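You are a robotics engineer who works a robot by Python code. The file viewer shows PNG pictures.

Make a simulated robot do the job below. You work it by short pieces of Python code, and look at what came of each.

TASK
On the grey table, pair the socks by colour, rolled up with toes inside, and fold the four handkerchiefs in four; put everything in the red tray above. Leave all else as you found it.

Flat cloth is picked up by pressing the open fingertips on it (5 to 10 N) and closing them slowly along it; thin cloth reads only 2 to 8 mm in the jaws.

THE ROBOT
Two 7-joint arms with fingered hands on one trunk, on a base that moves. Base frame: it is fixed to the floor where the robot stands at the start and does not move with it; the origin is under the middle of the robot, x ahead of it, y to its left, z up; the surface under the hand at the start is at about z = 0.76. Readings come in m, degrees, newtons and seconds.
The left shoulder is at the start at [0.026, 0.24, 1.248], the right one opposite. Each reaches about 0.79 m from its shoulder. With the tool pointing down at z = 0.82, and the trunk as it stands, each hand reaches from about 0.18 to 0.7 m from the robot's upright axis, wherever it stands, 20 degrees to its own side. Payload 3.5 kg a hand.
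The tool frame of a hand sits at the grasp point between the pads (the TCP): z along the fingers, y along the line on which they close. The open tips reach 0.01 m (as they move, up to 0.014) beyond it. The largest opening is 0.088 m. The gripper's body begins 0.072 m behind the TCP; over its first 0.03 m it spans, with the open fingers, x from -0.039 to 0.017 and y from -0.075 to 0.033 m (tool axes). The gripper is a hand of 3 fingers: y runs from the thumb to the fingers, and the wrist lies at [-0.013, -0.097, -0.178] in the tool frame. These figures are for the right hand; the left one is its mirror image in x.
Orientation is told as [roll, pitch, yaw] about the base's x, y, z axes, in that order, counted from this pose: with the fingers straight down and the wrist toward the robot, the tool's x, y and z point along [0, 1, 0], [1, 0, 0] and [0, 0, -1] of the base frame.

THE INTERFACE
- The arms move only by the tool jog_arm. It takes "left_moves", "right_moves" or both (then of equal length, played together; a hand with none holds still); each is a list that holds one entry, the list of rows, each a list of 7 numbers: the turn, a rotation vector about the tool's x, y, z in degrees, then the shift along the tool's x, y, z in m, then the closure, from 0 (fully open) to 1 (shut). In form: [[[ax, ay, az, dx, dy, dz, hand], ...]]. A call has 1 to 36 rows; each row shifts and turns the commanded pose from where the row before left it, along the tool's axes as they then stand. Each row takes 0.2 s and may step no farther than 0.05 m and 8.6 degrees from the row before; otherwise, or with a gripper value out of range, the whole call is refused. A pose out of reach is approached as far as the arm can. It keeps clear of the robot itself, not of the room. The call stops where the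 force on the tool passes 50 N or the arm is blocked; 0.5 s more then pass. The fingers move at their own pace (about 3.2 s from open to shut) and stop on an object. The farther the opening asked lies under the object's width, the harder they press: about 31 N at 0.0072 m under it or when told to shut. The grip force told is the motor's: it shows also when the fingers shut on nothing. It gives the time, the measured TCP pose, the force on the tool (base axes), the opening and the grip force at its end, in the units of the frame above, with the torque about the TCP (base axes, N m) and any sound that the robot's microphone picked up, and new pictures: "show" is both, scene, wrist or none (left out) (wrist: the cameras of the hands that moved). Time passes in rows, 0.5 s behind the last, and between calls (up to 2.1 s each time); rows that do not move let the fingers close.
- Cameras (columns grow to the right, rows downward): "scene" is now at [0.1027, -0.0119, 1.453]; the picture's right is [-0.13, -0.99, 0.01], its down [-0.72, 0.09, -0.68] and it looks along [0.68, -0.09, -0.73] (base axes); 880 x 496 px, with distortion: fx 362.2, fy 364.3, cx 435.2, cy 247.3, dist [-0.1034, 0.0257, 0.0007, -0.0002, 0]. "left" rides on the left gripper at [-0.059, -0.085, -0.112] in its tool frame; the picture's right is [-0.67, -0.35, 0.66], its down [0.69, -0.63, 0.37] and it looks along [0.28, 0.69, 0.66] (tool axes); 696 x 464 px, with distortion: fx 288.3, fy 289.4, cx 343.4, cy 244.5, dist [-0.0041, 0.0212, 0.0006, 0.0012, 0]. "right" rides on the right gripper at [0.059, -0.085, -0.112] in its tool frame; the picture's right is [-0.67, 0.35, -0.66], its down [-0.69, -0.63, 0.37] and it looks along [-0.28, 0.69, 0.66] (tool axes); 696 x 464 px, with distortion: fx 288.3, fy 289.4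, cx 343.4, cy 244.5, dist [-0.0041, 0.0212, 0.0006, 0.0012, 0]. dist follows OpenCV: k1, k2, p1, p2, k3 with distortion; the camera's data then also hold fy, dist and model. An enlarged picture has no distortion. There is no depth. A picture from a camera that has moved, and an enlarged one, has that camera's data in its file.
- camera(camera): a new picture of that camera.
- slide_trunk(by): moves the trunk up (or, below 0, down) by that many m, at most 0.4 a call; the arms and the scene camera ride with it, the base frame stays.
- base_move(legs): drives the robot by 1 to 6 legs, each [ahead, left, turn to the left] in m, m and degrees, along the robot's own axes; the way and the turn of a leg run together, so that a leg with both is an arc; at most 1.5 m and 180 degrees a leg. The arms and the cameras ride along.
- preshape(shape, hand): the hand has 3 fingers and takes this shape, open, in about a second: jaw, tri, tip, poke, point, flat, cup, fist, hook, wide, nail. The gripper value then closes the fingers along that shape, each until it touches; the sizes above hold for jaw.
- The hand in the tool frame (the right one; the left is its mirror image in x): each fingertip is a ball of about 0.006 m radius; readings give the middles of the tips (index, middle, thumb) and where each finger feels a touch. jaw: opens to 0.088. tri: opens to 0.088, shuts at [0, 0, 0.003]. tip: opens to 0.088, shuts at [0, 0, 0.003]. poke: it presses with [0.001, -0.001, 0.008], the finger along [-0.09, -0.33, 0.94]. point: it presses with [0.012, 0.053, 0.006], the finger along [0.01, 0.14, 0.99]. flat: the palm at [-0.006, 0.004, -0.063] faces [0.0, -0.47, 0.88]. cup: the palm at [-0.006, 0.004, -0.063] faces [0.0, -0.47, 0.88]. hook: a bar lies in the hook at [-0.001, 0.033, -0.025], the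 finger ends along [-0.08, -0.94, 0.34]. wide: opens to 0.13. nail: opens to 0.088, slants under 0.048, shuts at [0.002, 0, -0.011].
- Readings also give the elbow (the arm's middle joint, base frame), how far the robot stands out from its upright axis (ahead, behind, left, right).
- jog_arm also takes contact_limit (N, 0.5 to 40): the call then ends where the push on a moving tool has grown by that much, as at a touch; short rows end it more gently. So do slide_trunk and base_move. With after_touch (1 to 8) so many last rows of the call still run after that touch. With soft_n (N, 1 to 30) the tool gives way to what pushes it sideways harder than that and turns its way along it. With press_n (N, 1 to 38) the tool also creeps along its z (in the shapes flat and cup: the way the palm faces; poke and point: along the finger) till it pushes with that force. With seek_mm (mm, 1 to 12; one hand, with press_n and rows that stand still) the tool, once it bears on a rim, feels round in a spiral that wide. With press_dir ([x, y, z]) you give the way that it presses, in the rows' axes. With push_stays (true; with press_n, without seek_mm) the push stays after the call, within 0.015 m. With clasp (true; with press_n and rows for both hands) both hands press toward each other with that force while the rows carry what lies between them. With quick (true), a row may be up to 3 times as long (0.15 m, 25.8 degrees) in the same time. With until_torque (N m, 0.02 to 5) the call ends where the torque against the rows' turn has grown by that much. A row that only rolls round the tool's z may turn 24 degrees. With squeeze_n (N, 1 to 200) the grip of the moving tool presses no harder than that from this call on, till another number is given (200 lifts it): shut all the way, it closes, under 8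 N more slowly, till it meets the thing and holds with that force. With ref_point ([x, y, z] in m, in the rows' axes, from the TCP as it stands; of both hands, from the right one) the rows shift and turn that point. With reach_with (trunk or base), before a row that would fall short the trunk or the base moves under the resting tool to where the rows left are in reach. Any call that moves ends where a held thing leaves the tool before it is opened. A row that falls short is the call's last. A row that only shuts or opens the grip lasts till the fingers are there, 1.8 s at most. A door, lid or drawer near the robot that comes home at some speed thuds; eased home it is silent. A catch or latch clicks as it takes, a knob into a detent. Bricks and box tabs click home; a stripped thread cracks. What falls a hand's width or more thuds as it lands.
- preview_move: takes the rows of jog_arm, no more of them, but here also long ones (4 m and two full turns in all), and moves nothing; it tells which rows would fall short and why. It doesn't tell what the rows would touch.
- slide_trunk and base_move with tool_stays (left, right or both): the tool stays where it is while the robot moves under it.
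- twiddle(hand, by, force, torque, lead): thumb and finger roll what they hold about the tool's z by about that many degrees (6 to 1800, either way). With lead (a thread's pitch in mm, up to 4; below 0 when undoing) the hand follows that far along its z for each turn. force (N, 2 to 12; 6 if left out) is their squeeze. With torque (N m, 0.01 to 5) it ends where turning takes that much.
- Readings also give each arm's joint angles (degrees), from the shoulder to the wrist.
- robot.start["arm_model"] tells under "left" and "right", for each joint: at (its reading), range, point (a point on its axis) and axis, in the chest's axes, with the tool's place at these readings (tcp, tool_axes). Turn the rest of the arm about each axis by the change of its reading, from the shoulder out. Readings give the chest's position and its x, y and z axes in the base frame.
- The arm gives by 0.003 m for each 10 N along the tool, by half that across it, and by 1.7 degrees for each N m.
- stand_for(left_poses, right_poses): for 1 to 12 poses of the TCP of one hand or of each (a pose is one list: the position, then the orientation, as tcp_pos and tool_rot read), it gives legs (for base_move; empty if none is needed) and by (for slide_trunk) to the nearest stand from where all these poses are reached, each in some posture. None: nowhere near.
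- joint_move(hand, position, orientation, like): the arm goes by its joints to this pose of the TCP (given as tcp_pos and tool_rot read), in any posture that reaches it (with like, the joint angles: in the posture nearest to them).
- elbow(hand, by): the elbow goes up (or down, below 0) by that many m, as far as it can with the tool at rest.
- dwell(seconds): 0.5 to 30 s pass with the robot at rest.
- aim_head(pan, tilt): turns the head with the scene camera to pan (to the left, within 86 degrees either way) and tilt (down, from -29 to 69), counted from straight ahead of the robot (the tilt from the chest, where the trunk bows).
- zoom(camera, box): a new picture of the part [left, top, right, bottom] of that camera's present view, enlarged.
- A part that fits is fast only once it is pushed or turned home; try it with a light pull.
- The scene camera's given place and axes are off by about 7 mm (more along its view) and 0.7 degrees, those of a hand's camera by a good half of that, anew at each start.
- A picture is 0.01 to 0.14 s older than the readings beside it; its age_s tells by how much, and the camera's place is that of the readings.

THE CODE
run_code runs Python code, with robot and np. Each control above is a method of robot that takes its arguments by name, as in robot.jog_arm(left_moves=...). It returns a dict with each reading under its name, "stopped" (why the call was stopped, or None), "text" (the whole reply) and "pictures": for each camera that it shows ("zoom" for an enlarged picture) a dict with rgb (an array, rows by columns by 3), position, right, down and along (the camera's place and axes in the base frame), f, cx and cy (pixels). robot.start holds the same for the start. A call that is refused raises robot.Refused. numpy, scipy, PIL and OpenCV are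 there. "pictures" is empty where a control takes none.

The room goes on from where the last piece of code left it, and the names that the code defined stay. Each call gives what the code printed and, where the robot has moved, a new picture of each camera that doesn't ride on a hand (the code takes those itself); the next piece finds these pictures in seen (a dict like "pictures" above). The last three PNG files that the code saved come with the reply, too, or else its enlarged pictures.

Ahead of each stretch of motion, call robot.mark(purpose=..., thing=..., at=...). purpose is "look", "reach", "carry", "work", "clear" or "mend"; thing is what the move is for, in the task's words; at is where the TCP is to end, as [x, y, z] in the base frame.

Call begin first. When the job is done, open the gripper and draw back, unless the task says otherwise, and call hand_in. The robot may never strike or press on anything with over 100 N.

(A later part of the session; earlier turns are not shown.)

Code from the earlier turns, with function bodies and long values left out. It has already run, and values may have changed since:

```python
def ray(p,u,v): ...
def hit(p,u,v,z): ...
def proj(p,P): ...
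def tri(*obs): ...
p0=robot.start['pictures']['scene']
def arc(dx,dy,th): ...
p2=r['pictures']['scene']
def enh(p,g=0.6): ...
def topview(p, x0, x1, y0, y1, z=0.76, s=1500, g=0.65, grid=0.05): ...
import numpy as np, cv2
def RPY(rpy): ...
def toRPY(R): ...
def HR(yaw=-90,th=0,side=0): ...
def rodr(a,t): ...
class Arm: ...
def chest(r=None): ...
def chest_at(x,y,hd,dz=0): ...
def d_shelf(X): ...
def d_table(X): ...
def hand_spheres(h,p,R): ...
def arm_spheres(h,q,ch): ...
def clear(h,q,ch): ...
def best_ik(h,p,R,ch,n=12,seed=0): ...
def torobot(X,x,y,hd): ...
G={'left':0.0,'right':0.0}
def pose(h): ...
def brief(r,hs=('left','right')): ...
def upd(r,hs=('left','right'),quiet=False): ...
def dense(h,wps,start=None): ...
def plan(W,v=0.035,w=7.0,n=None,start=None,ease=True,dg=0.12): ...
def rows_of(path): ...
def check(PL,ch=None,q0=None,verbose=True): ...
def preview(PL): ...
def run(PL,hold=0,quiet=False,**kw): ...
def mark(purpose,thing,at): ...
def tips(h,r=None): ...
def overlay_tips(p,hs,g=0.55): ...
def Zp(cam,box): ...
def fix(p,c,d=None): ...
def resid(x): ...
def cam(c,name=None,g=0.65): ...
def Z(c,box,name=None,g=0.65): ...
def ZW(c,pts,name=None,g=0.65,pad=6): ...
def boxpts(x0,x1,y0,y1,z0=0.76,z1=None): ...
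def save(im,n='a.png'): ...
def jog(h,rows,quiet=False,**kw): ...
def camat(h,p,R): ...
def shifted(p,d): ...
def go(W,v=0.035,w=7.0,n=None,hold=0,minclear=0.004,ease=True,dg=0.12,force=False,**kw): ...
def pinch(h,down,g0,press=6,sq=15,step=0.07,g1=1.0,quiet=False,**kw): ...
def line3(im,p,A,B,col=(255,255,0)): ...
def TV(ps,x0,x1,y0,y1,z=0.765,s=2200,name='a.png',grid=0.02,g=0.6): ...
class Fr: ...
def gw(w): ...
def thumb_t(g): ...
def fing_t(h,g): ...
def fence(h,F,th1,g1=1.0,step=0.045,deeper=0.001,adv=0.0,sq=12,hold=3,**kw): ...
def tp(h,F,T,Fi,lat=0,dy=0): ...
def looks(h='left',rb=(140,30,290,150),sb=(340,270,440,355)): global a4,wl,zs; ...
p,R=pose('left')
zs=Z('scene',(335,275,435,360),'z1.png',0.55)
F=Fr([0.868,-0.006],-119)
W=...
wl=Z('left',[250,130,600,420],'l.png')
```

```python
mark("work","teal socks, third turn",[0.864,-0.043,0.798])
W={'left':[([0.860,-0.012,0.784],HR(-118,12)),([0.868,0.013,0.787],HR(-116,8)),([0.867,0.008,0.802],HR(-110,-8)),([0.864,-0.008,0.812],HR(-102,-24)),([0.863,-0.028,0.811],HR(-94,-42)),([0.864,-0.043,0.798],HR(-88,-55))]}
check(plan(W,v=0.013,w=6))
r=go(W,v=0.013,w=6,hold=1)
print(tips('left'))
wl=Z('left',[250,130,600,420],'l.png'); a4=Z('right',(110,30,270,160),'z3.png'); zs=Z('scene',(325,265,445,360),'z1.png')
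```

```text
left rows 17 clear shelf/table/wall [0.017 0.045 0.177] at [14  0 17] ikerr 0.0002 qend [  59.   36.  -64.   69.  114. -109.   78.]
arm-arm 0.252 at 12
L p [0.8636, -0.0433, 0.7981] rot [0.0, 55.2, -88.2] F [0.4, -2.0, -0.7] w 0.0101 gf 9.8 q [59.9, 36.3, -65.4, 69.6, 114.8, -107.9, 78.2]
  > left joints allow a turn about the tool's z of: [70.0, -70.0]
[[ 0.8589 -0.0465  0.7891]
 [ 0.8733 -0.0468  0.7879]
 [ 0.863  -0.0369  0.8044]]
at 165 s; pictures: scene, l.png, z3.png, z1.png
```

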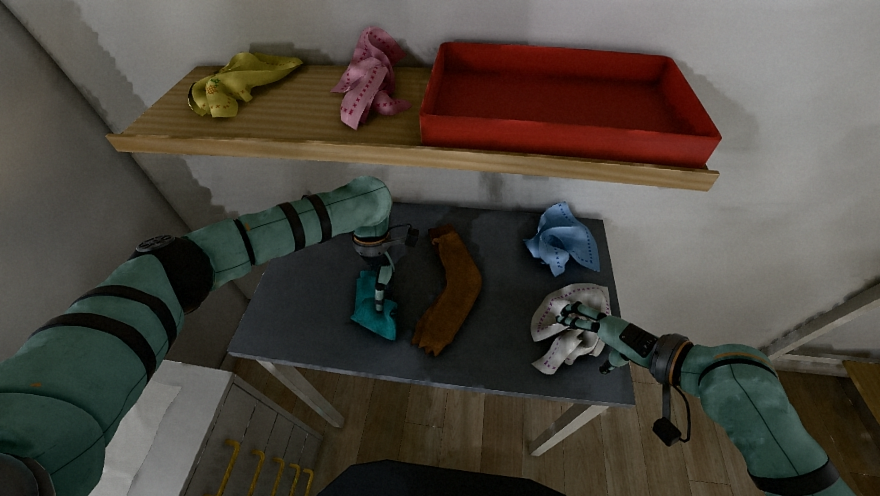

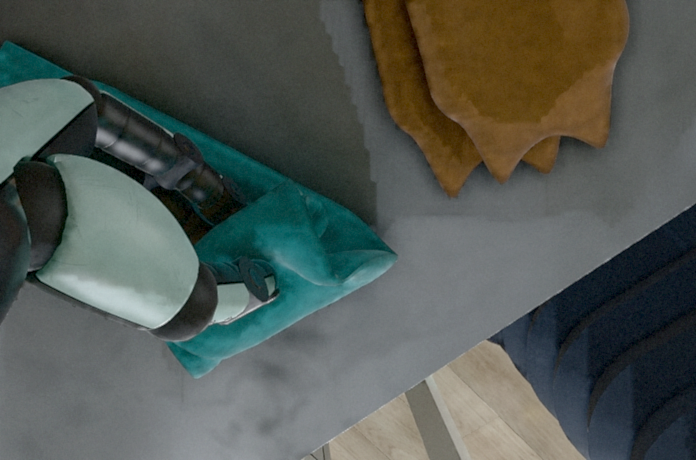

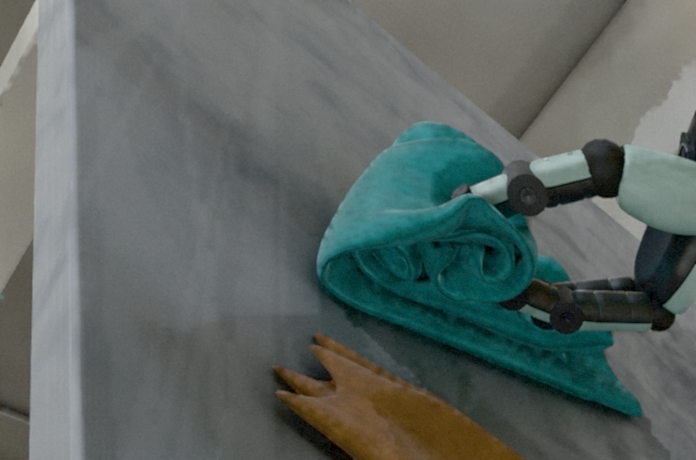

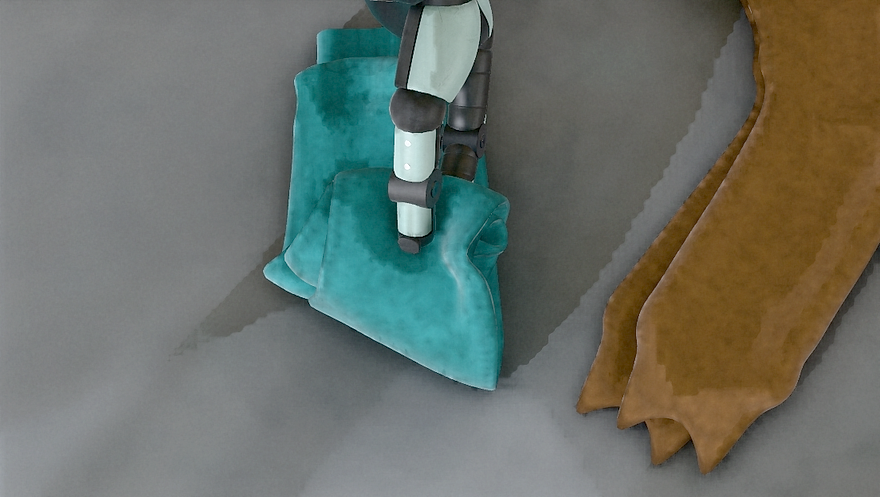

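```python
T=tips('left')[2]; F=Fr(T+[0.006,0,0],-86)
mark("clear","teal socks, third turn",F.p(0.022,0.84))
W={'left':[tp('left',F,(0.000,T[2]+0.002),(0.017,0.787)),tp('left',F,(0.001,T[2]+0.001),(0.036,0.788)),tp('left',F,(0.002,0.786),(0.046,0.795)),tp('left',F,(0.004,0.808),(0.048,0.817)),tp('left',F,(0.004,0.831),(0.054,0.842))]}
check(plan(W,v=0.010,w=6,dg=0.05))
r=go(W,v=0.010,w=6,dg=0.05,hold=2)
wl=Z('left',[250,170,600,460]); a4=Z('right',(110,30,270,160),'z3.png'); zs=Z('scene',(325,255,445,360),'z1.png')
TV([wl,zs],0.80,0.95,-0.17,0.05,z=0.775,s=3200,grid=0.01,name='l.png')
```

```text
left rows 19 clear shelf/table/wall [0.024 0.046 0.176] at [5 0 0] ikerr 0.0002 qend [ 40.  51. -64. 121.  29. -92. 112.]
arm-arm 0.249 at 19
L p [0.8717, -0.0648, 0.8382] rot [0.1, -13.0, -85.8] F [0.3, -0.9, -2.5] w 0.0388 gf 0.1 q [39.1, 51.2, -63.2, 121.1, 29.1, -92.6, 112.2]
  > left joints allow a turn about the tool's z of: [330.0, -90.0]
at 170 s; pictures: scene, z3.png, z1.png, l.png
```

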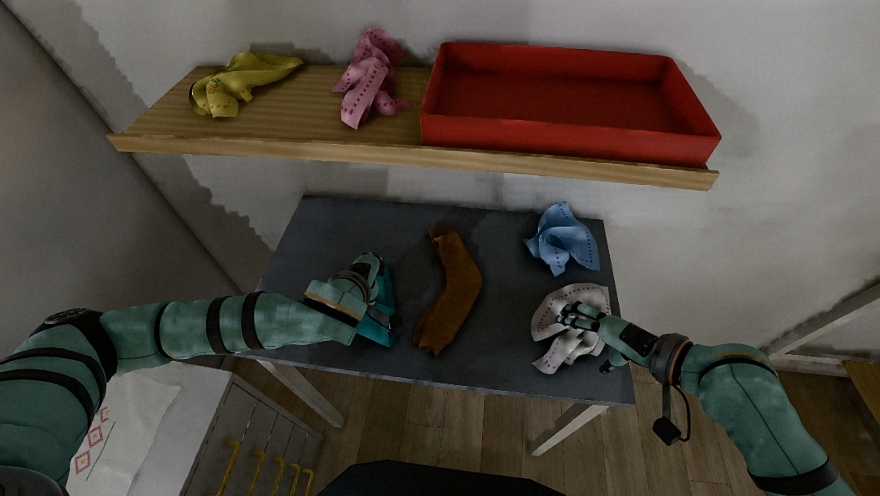

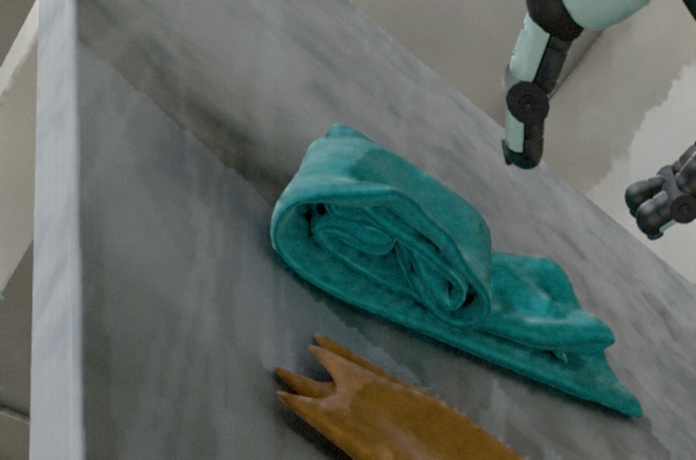

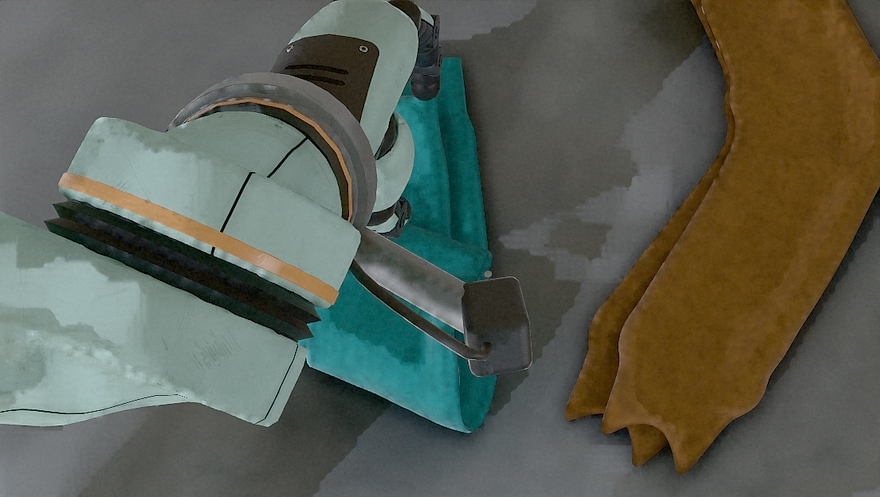

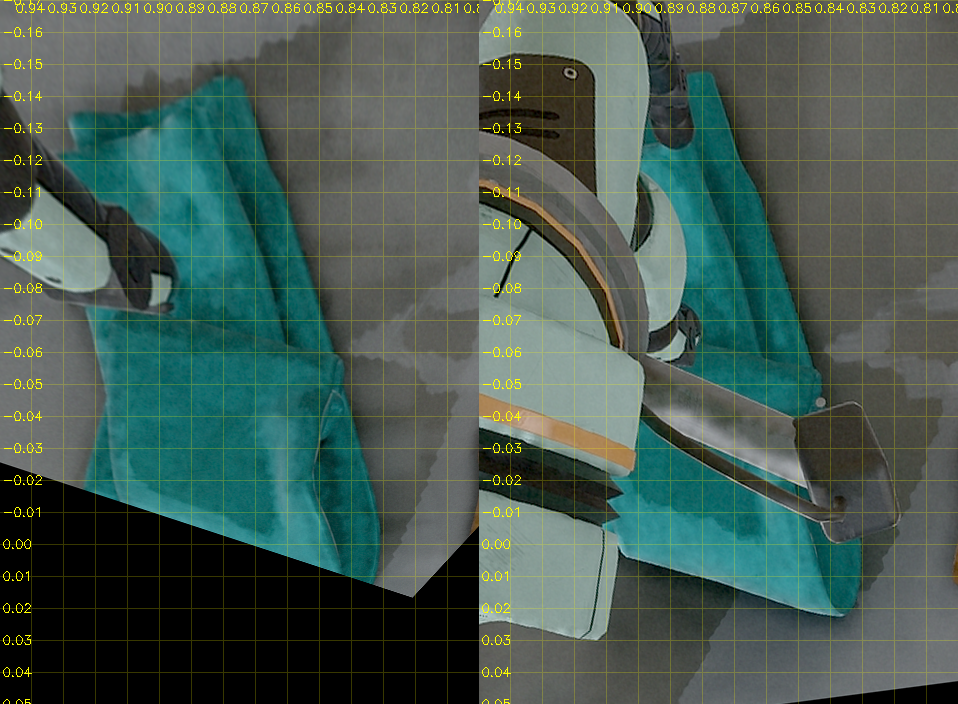

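```python
F=Fr([0.873,0.012],-104)
mark("reach","teal socks, last turn",F.p(0.04,0.78))
W={'left':[tp('left',F,(-0.004,0.820),(0.062,0.832)),tp('left',F,(-0.014,0.790),(0.053,0.804)),tp('left',F,(-0.014,0.7667),(0.052,0.782))]}
r=go(W,v=0.011,w=5,dg=0.05,hold=1)
a4=Z('right',(110,30,270,160),'z2.png')
W={'left':[tp('left',F,(0.002,0.767),(0.052,0.781)),tp('left',F,(0.016,0.770),(0.052,0.780)),tp('left',F,(0.026,0.776),(0.053,0.780)),(None,None,1.0)]}
mark("work","teal socks, last turn",F.p(0.04,0.78))
r=go(W,v=0.004,w=3,dg=0.045,hold=2,ease=False,squeeze_n=10)
print([F.loc(x) for x in tips('left')])
wl=Z('left',[250,130,600,420],'l.png'); a4=Z('right',(110,30,270,160),'z3.png')
```

```text
L p [0.8683, -0.006, 0.7781] rot [0.1, -13.4, -103.9] F [-0.9, -1.6, 2.9] w 0.0549 gf 0.1 q [32.0, 57.1, -71.8, 121.3, 7.3, -66.9, 101.8]
  > left_touch: [-, -, [-0.0031, -0.0389, 0.0091]]
  > left joints allow a turn about the tool's z of: [300.0, -110.0]
L p [0.8632, -0.0263, 0.7799] rot [-0.2, -10.0, -104.1] F [0.5, -1.7, -2.3] w 0.0165 gf 9.7 q [37.7, 56.2, -72.7, 118.3, 16.1, -66.1, 98.9]
  > left joints allow a turn about the tool's z of: [310.0, -110.0]
[array([ 0.0517, -0.0039,  0.7794]), array([0.0538, 0.0098, 0.7808]), array([ 0.0323, -0.0012,  0.7776])]
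at 176 s; pictures: scene, z2.png, l.png, z3.png
```

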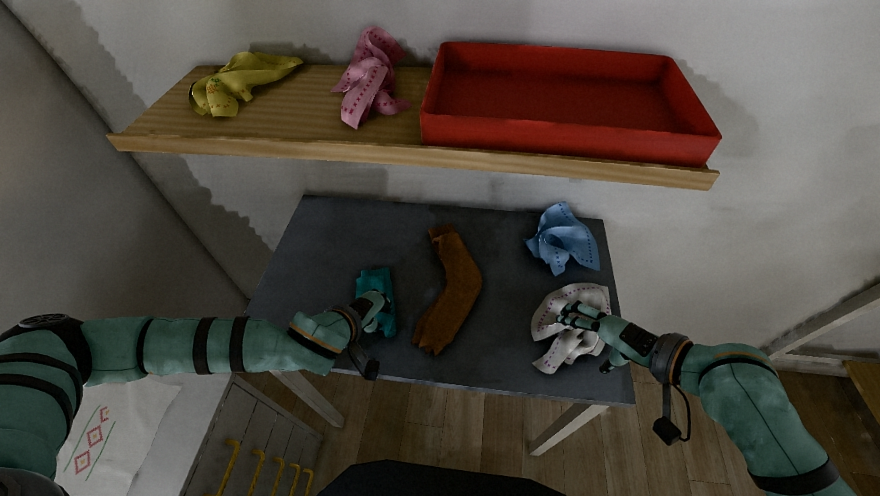

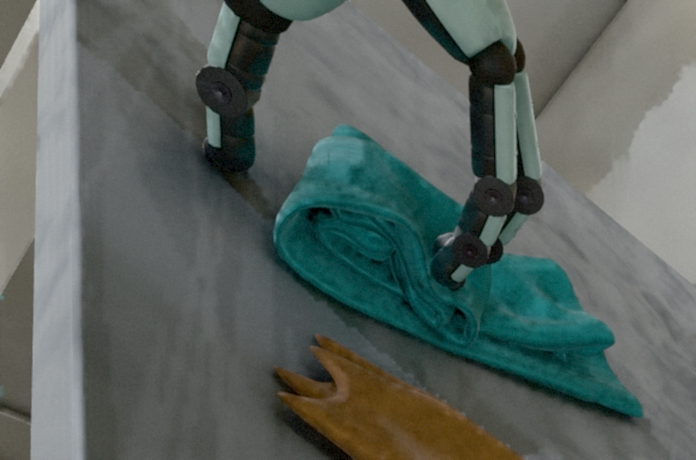

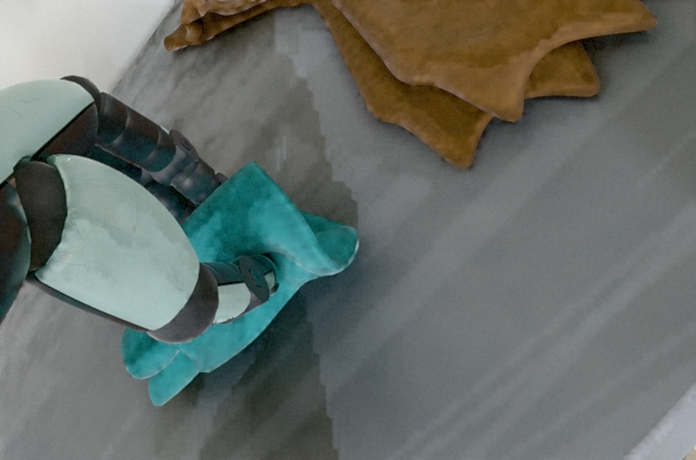

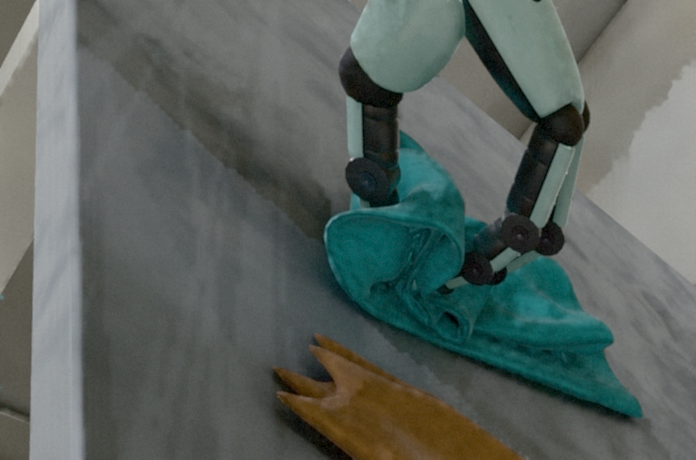

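```python
mark("work","teal socks, last turn",[0.884,-0.052,0.80])
W={'left':[([0.864,-0.012,0.785],HR(-102,11)),([0.866,0.004,0.788],HR(-100,7)),([0.870,-0.001,0.802],HR(-95,-8)),([0.874,-0.017,0.812],HR(-90,-24)),([0.879,-0.037,0.812],HR(-85,-42)),([0.884,-0.053,0.801],HR(-81,-56))]}
check(plan(W,v=0.013,w=6))
r=go(W,v=0.013,w=6,hold=1)
print(tips('left'))
wl=Z('left',[250,130,600,420],'l.png'); a4=Z('right',(110,30,270,160),'z3.png'); zs=Z('scene',(325,265,445,360),'z1.png')
```

```text
left rows 15 clear shelf/table/wall [0.014 0.046 0.167] at [12  0 15] ikerr 0.0000 qend [  62.   39.  -69.   67.  119. -104.   78.]
arm-arm 0.259 at 8
L p [0.8839, -0.0532, 0.8013] rot [-0.6, 55.5, -81.4] F [0.8, -2.3, 0.4] w 0.0159 gf 9.4 q [61.5, 40.2, -68.7, 68.3, 118.4, -102.9, 78.5]
  > left joints allow a turn about the tool's z of: [70.0, -60.0]
[[ 0.8807 -0.0584  0.7908]
 [ 0.8955 -0.0577  0.7891]
 [ 0.8836 -0.0482  0.8072]]
at 182 s; pictures: scene, l.png, z3.png, z1.png
```

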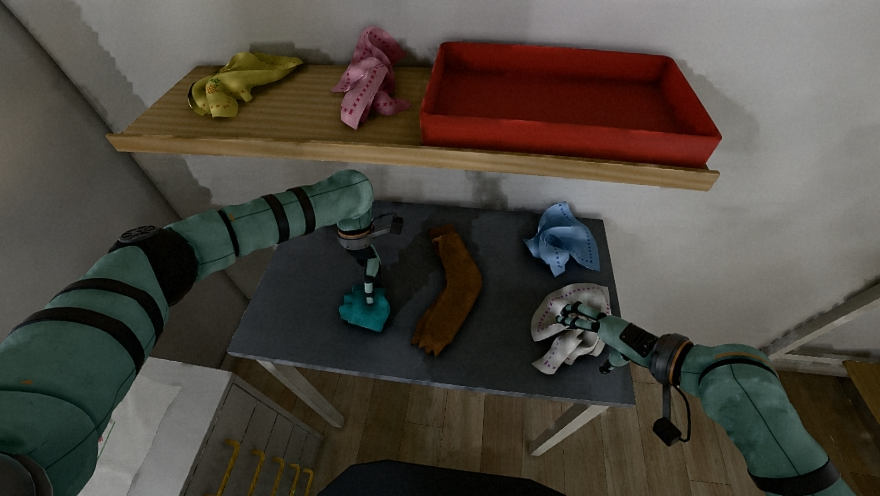

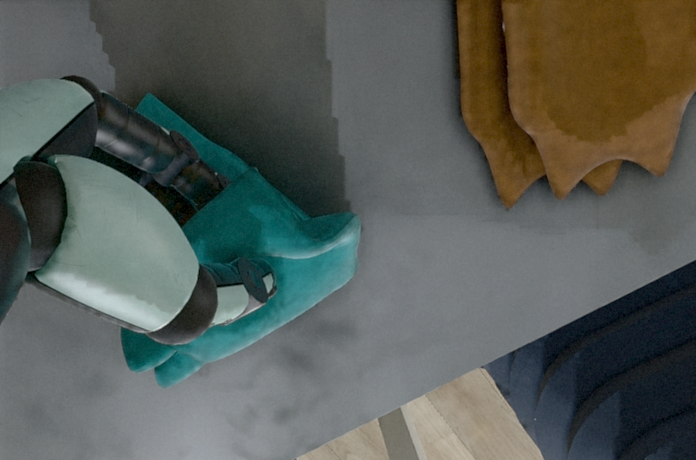

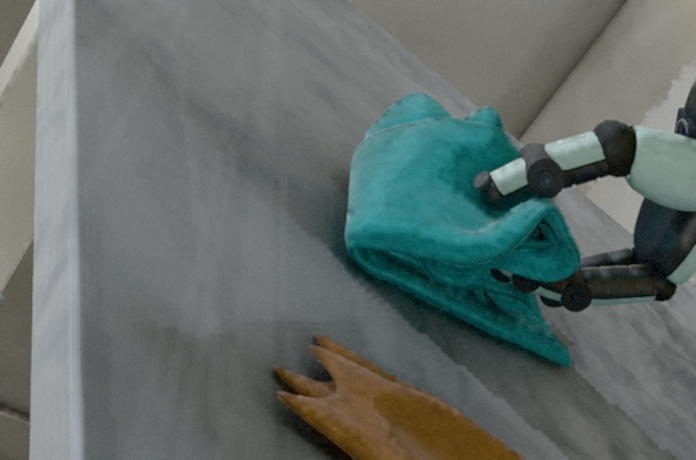

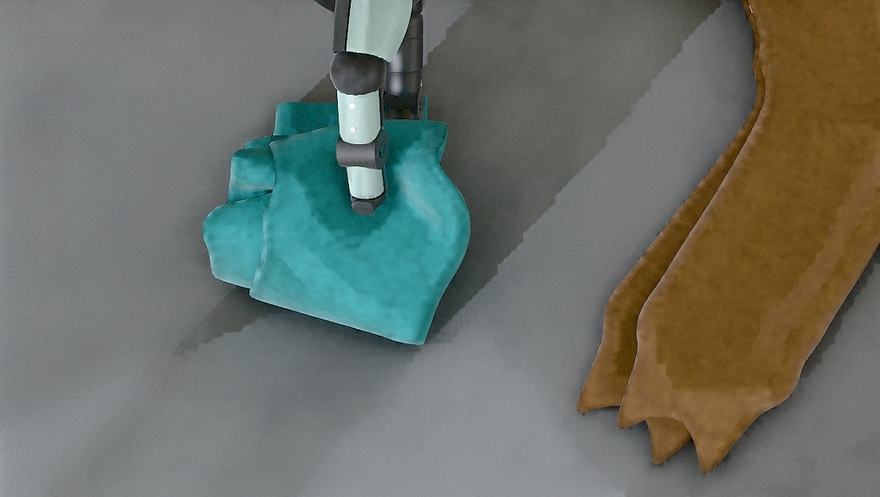

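```python
T=tips('left')[2]; F=Fr(T,-81)
mark("clear","teal socks, last turn",F.p(0.03,0.845))
W={'left':[tp('left',F,(0.000,T[2]+0.003),(0.022,0.788)),tp('left',F,(0.000,T[2]+0.002),(0.044,0.787)),tp('left',F,(0.001,0.790),(0.056,0.794)),tp('left',F,(0.002,0.813),(0.058,0.818)),tp('left',F,(0.001,0.838),(0.062,0.848))]}
check(plan(W,v=0.010,w=6,dg=0.05))
r=go(W,v=0.010,w=6,dg=0.05,hold=2)
wl=Z('left',[250,170,600,460]); a4=Z('right',(130,30,270,140),'z3.png'); zs=Z('scene',(315,255,435,360),'z1.png')
TV([wl,zs],0.82,0.96,-0.13,0.04,z=0.778,s=3600,grid=0.01,name='l.png')
```

```text
left rows 21 clear shelf/table/wall [0.019 0.049 0.168] at [7 0 0] ikerr 0.0001 qend [ 48.  55. -68. 119.  38. -94. 119.]
arm-arm 0.257 at 21
L p [0.8891, -0.0792, 0.8455] rot [0.1, -9.3, -81.0] F [-1.3, -1.4, -1.4] w 0.049 gf 0.1 q [47.6, 54.8, -68.0, 119.2, 39.3, -94.1, 118.8]
  > left joints allow a turn about the tool's z of: [340.0, -90.0]
at 187 s; pictures: scene, z3.png, z1.png, l.png
```

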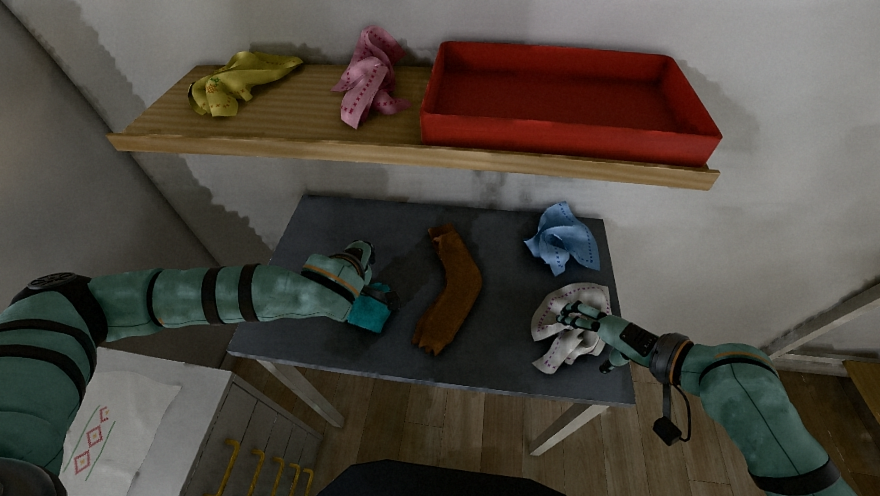

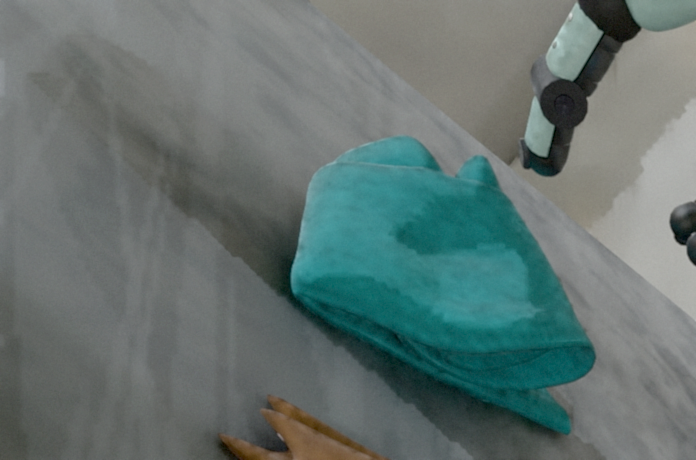

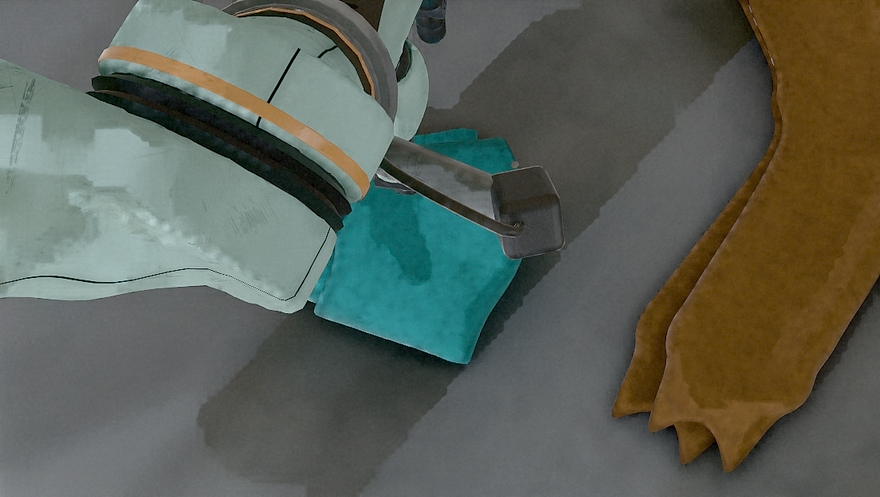

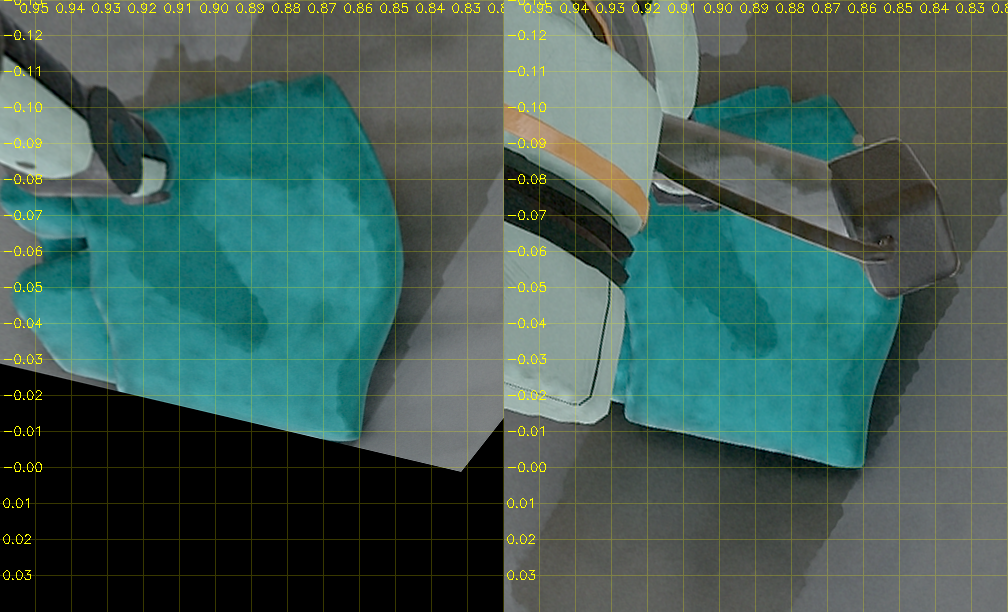

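```python
sc=cam('scene'); f0=fix(p0,'scene'); f2=fix(p2,'scene')
ta=Z('scene',[410,25,730,200],'z1.png')
mark("reach","teal sock roll",[0.892,-0.055,0.84])
r=upd(robot.preshape(shape='wide',hand='left'),('left',)); G['left']=0; print(r['left_fingertips'])
print('rim near-left(front right)',tri((f0,487,226),(f2,651,161),(sc,720,137)))
print('rim back right',tri((f0,646,206),(f2,616,94),(sc,671,55)))
print('rim front left',tri((f0,447,97),(f2,406,148),(sc,421,114)))
print('rim back left',tri((f0,554,92),(f2,424,85),(sc,441,42)))
```

```text
L p [0.8891, -0.0792, 0.8455] rot [0.1, -9.3, -81.0] F [-1.2, -1.4, -1.3] w 0.1285 gf 0.0 q [47.6, 54.8, -68.0, 119.2, 39.3, -94.0, 118.8]
[[-0.0066, 0.0698, -0.0117], [0.0101, 0.0669, -0.0088], [0.0009, -0.07, -0.0127]]
rim near-left(front right) (array([ 0.423 , -0.1283,  1.1426]), [0.0081, 0.0058, 0.003])
rim back right (array([ 0.4233, -0.3472,  1.1467]), [0.0016, 0.0011, 0.0012])
rim front left (array([ 0.7884, -0.1301,  1.1414]), [0.0001, 0.0011, 0.0011])
rim back left (array([ 0.7912, -0.3553,  1.1402]), [0.0012, 0.0009, 0.0007])
at 188 s; pictures: scene, z1.png
```

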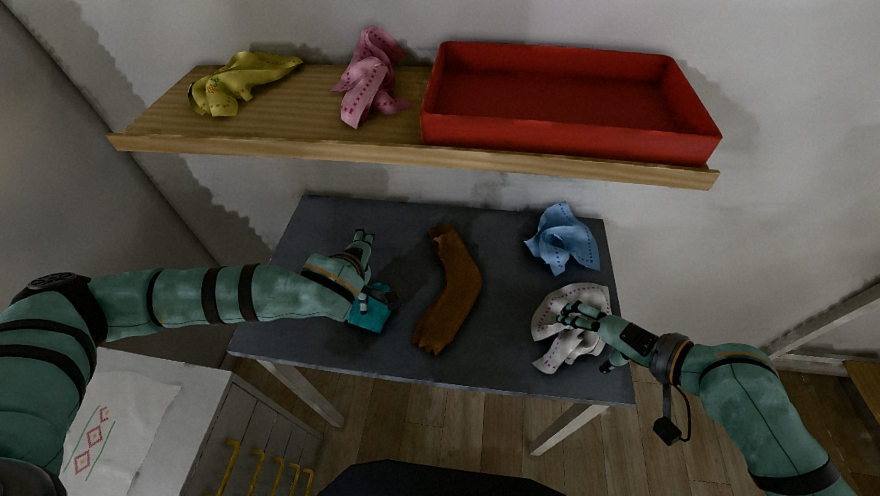

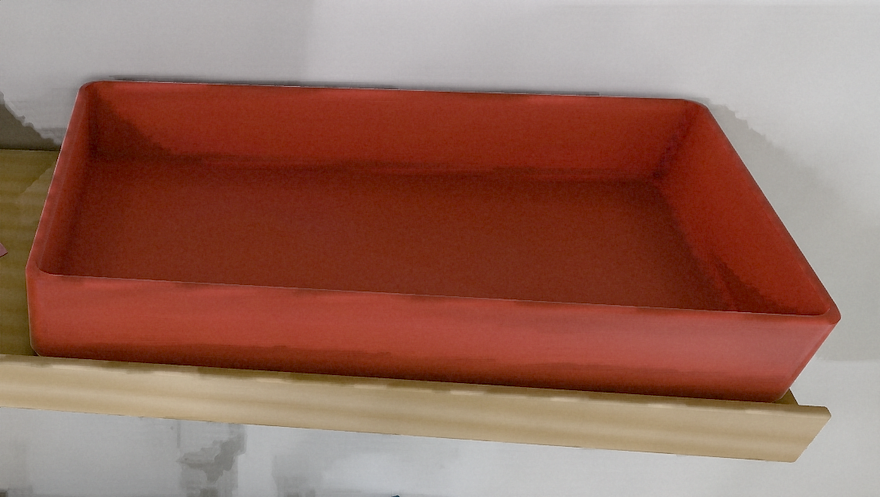

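```python
F=Fr([0.892,-0.054],-92)
r=go({'left':[F.w(0.0,0.825,3,0.08),F.w(0,0.772,0,0.12)]},v=0.02,hold=1)
print(r['left_fingertips'],[F.loc(x) for x in tips('left')])
wl=cam('left','l.png'); a4=Z('right',(120,20,290,150),'z3.png')
```

```text
L p [0.8916, -0.0542, 0.7714] rot [0.2, -0.2, -92.2] F [-0.4, -1.9, -1.9] w 0.1159 gf 0.0 q [45.8, 55.3, -74.4, 111.1, 35.5, -72.3, 103.1]
  > left joints allow a turn about the tool's z of: [330.0, -100.0]
[[-0.0051, 0.0633, -0.0062], [0.0082, 0.0624, -0.005], [-0.0001, -0.0633, -0.0072]] [array([ 0.0635, -0.0057,  0.7778]), array([0.0626, 0.0076, 0.7766]), array([-0.0631, -0.0003,  0.7784])]
at 190 s; pictures: scene, l.png, z3.png
```

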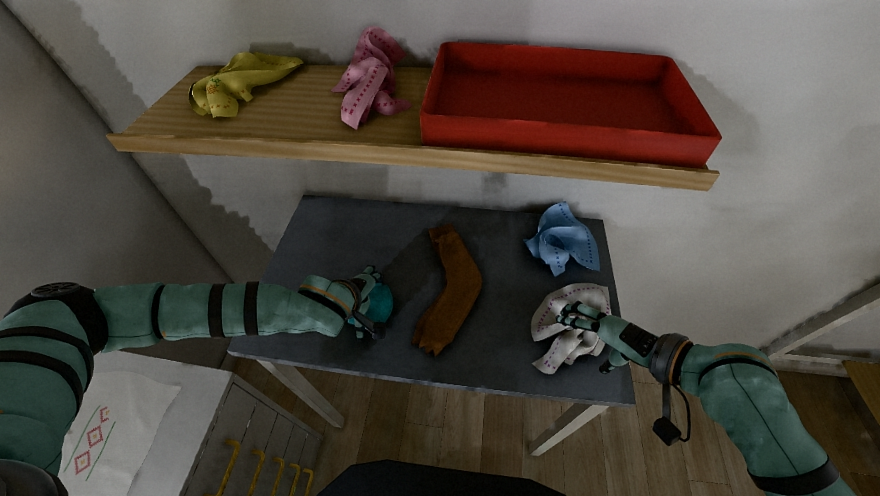

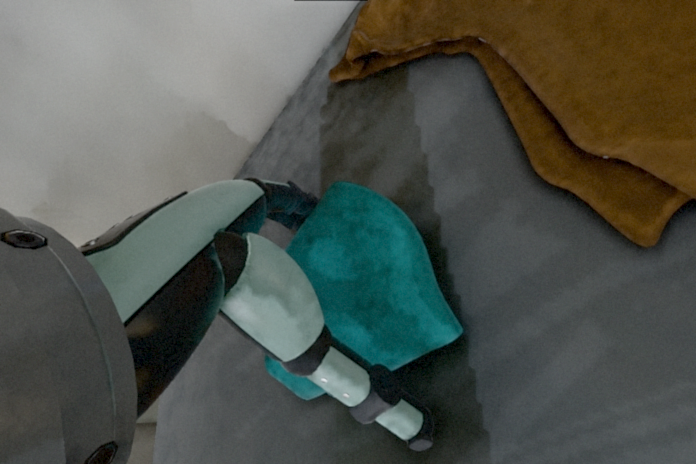

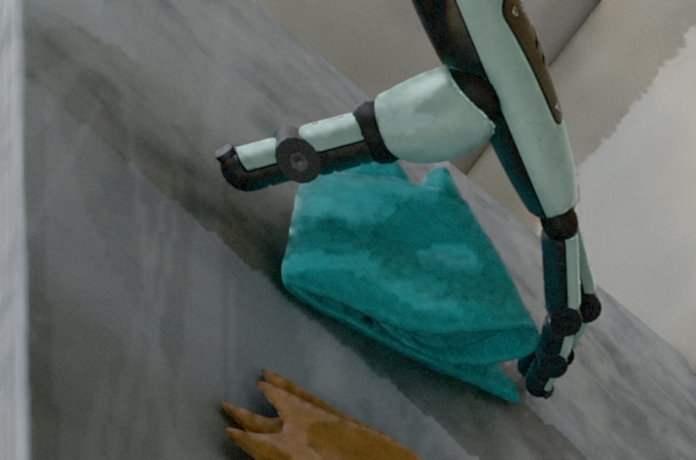

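```python
mark("reach","teal sock roll",F.p(0,0.771))
r=go({'left':[F.w(0,0.7685,0,0.22),F.w(0,0.7705,0,0.35),F.w(0,0.7715,0,0.70)]},v=0.01,dg=0.045,hold=2,ease=False,squeeze_n=6)
print(r['left_fingertips'],[F.loc(x) for x in tips('left')])
wl=cam('left','l.png'); a4=Z('right',(120,20,290,150),'z3.png')
```

```text
L p [0.8924, -0.054, 0.772] rot [0.2, -0.2, -91.7] F [-0.9, -3.4, -0.2] w 0.0625 gf 5.7 q [45.6, 55.3, -74.2, 111.2, 35.7, -72.9, 103.5]
  > left joints allow a turn about the tool's z of: [330.0, -100.0]
[[-0.0051, 0.0329, 0.0047], [0.0092, 0.0371, 0.0032], [-0.0003, -0.0322, 0.0035]] [array([ 0.0329, -0.0045,  0.7674]), array([0.037 , 0.0098, 0.769 ]), array([-0.0322, -0.0001,  0.7684])]
at 195 s; pictures: scene, l.png, z3.png
```

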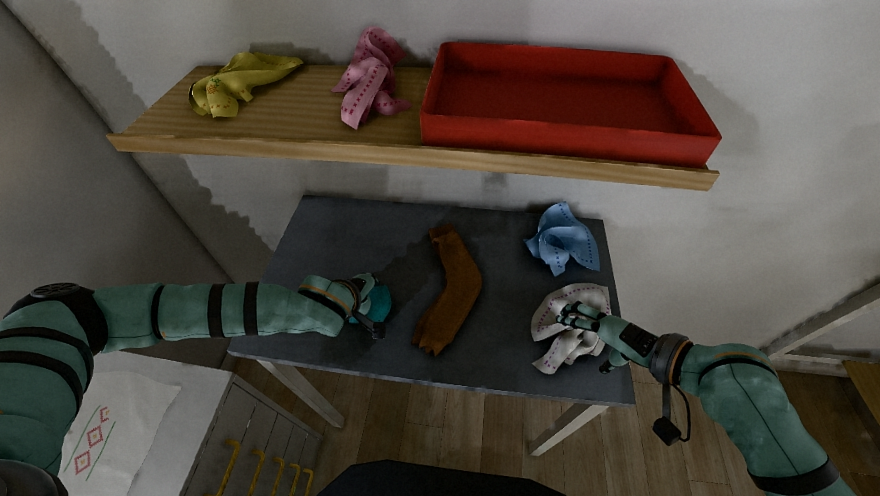

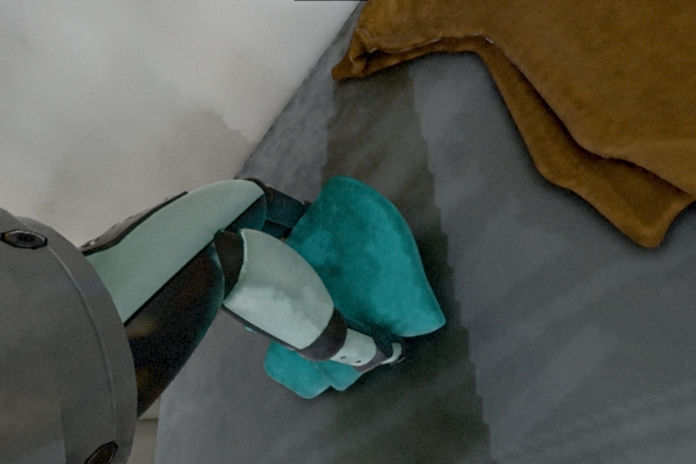

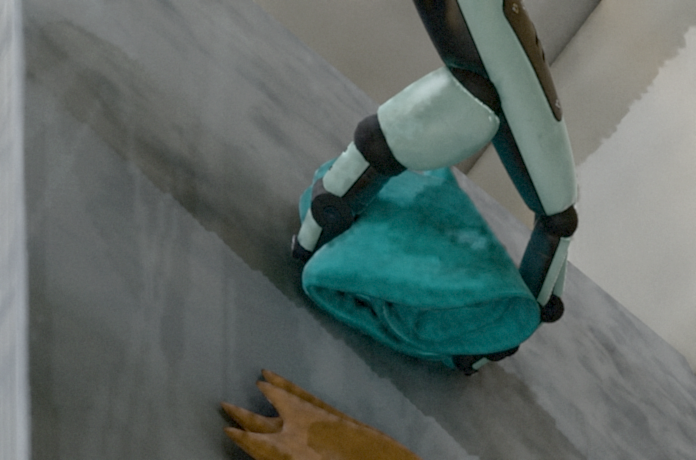

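```python
mark("carry","teal sock roll",F.p(-0.01,0.80))
r=go({'left':[F.w(0,0.775,0,0.70),F.w(0,0.777,0,0.70)]},n=5,hold=2,ease=False,squeeze_n=10)
a4=Z('right',(120,20,290,150),'z2.png')
r=go({'left':[F.w(-0.01,0.80,5,0.70)]},v=0.01,hold=1)
print(r['left_fingertips'])
wl=cam('left','l.png'); a4=Z('right',(120,0,290,130),'z3.png')
```

```text
L p [0.8922, -0.0543, 0.7768] rot [-0.4, 0.3, -92.2] F [-1.6, -2.3, -1.4] w 0.0249 gf 0.7 q [46.1, 56.0, -73.9, 111.8, 37.0, -72.1, 102.5]
  > left joints allow a turn about the tool's z of: [330.0, -100.0]
L p [0.8917, -0.0445, 0.8002] rot [0.1, -4.9, -91.9] F [-0.6, -2.8, -1.9] w 0.0242 gf 0.7 q [43.4, 58.0, -72.1, 118.7, 31.7, -77.7, 107.4]
  > left joints allow a turn about the tool's z of: [330.0, -100.0]
[[-0.0039, 0.0163, 0.0044], [0.0095, 0.018, 0.0025], [-0.0006, -0.0194, 0.0016]]
at 198 s; pictures: scene, z2.png, l.png, z3.png
```

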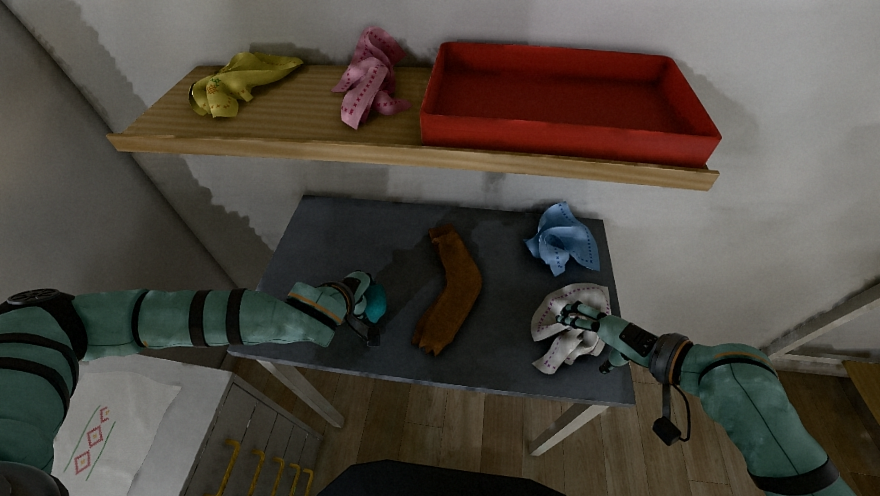

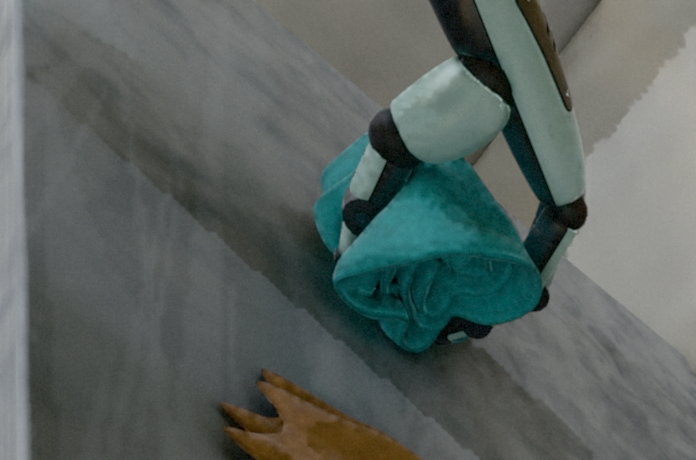

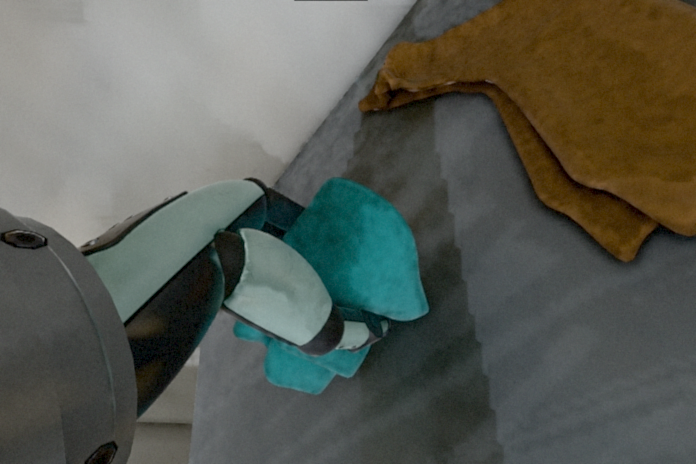

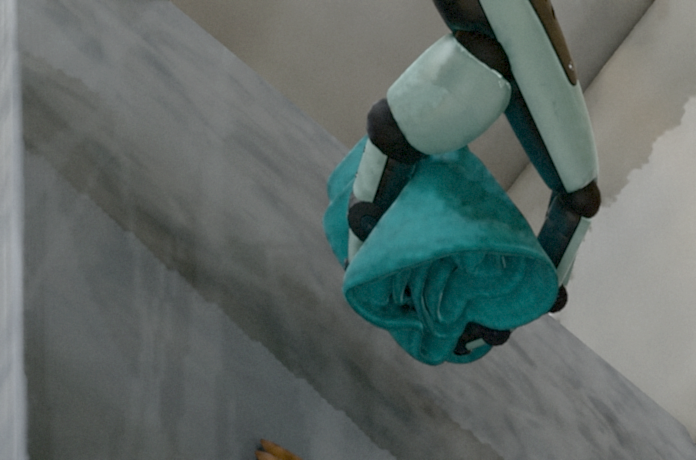

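```python
def d_shelf(X):
    X=np.atleast_2d(X)
    def bx(lo,hi): return np.linalg.norm(np.maximum(0,np.maximum(np.array(lo)-X,X-np.array(hi))),axis=1)
    return np.minimum.reduce([bx([0.405,-0.37,1.072],[1.275,-0.108,1.09]),bx([0.405,-0.12,1.072],[1.275,-0.108,1.107]),
        bx([0.418,-0.136,1.09],[0.792,-0.126,1.144]),bx([0.418,-0.356,1.09],[0.792,-0.346,1.144]),bx([0.418,-0.356,1.09],[0.428,-0.126,1.144]),bx([0.782,-0.356,1.09],[0.792,-0.126,1.144])])
W={'left':[([0.87,-0.015,0.88],HR(-95,15)),([0.81,-0.01,1.05],HR(-100,32)),([0.76,-0.04,1.19],HR(-100,42)),([0.735,-0.16,1.21],HR(-95,28)),([0.728,-0.262,1.175],HR(-92,8)),([0.728,-0.275,1.135],HR(-92,4))]}
PL=plan(W,v=0.04); check(PL); preview(PL)
```

```text
left rows 20 clear shelf/table/wall [0.046 0.071 0.062] at [20  0 20] ikerr 0.0357 qend [  84.   -7.   14.   58.   22. -111.   49.]
arm-arm 0.242 at 14
preview: left hand would fall short: row 5, 6, 7, 8, 9, 10 (row 5: joint 4 at its end (1 is at the shoulder); short by 0.005 m and 0.0 degrees; another posture of the arm reaches the last pose; with reach_with the robot looks for a place from which the rows are in reach)
left fingertips at the last pose, as now bent (base frame): [[0.723, -0.29, 1.133], [0.736, -0.292, 1.134], [0.729, -0.254, 1.132]]
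at 198 s; pictures: scene
```

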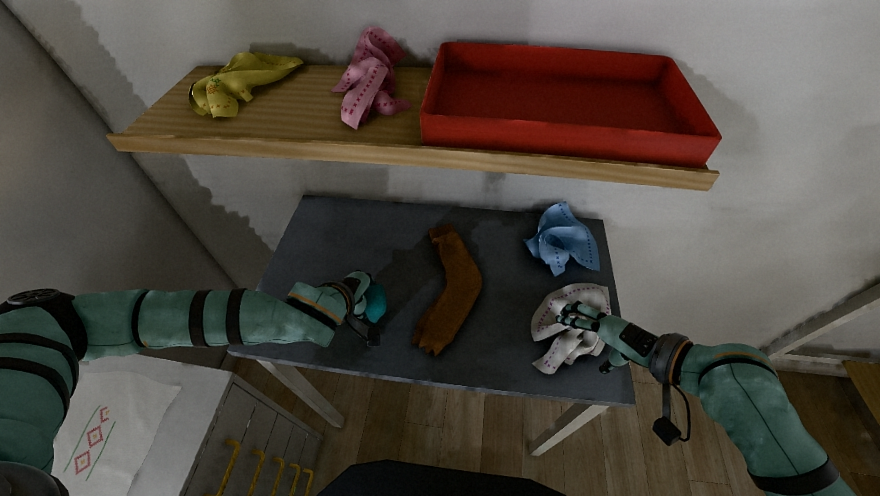

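```python
def ok(W,**kw):
    PL=plan(W,**kw); tx=robot.preview_move(**{h+'_moves':[rows_of(PL[h])[:36]] for h in PL})['text']
    res=check(PL,verbose=False); c=min(v[0].min() for v in res.values())
    return ('every row' in tx), round(float(c),3), tx.split('\n')[0][:150]
best=None
for x1,th1,th2,yw in [(0.78,18,30,-95),(0.76,20,32,-90),(0.76,15,25,-100),(0.74,22,35,-90),(0.75,20,30,-115)]:
    W={'left':[([0.84,-0.025,0.88],HR(-92,10)),([x1,-0.03,1.03],HR(yw,th1)),([0.73,-0.05,1.18],HR(yw,th2)),([0.728,-0.16,1.205],HR(-93,24)),([0.728,-0.262,1.175],HR(-92,8)),([0.728,-0.275,1.135],HR(-92,4))]}
    o=ok(W,v=0.04); print(x1,th1,th2,yw,o)
    if o[0] and o[1]>0.015: best=W; break
if best:
    mark("carry","teal sock roll",[0.728,-0.275,1.135])
    r=go(best,v=0.04,hold=1)
    wl=cam('left','l.png'); zs=Z('scene',[400,10,600,160],'z1.png')
```

```text
0.78 18 30 -95 (True, 0.046, 'every row is in reach')
L p [0.7275, -0.2733, 1.136] rot [0.3, -4.2, -92.2] F [-2.0, -2.0, -1.9] w 0.0236 gf 0.9 q [91.4, 22.3, -43.4, 60.0, 73.4, -101.8, 75.5]
  > left joints allow a turn about the tool's z of: [60.0, -50.0]
at 203 s; pictures: scene, l.png, z1.png
```

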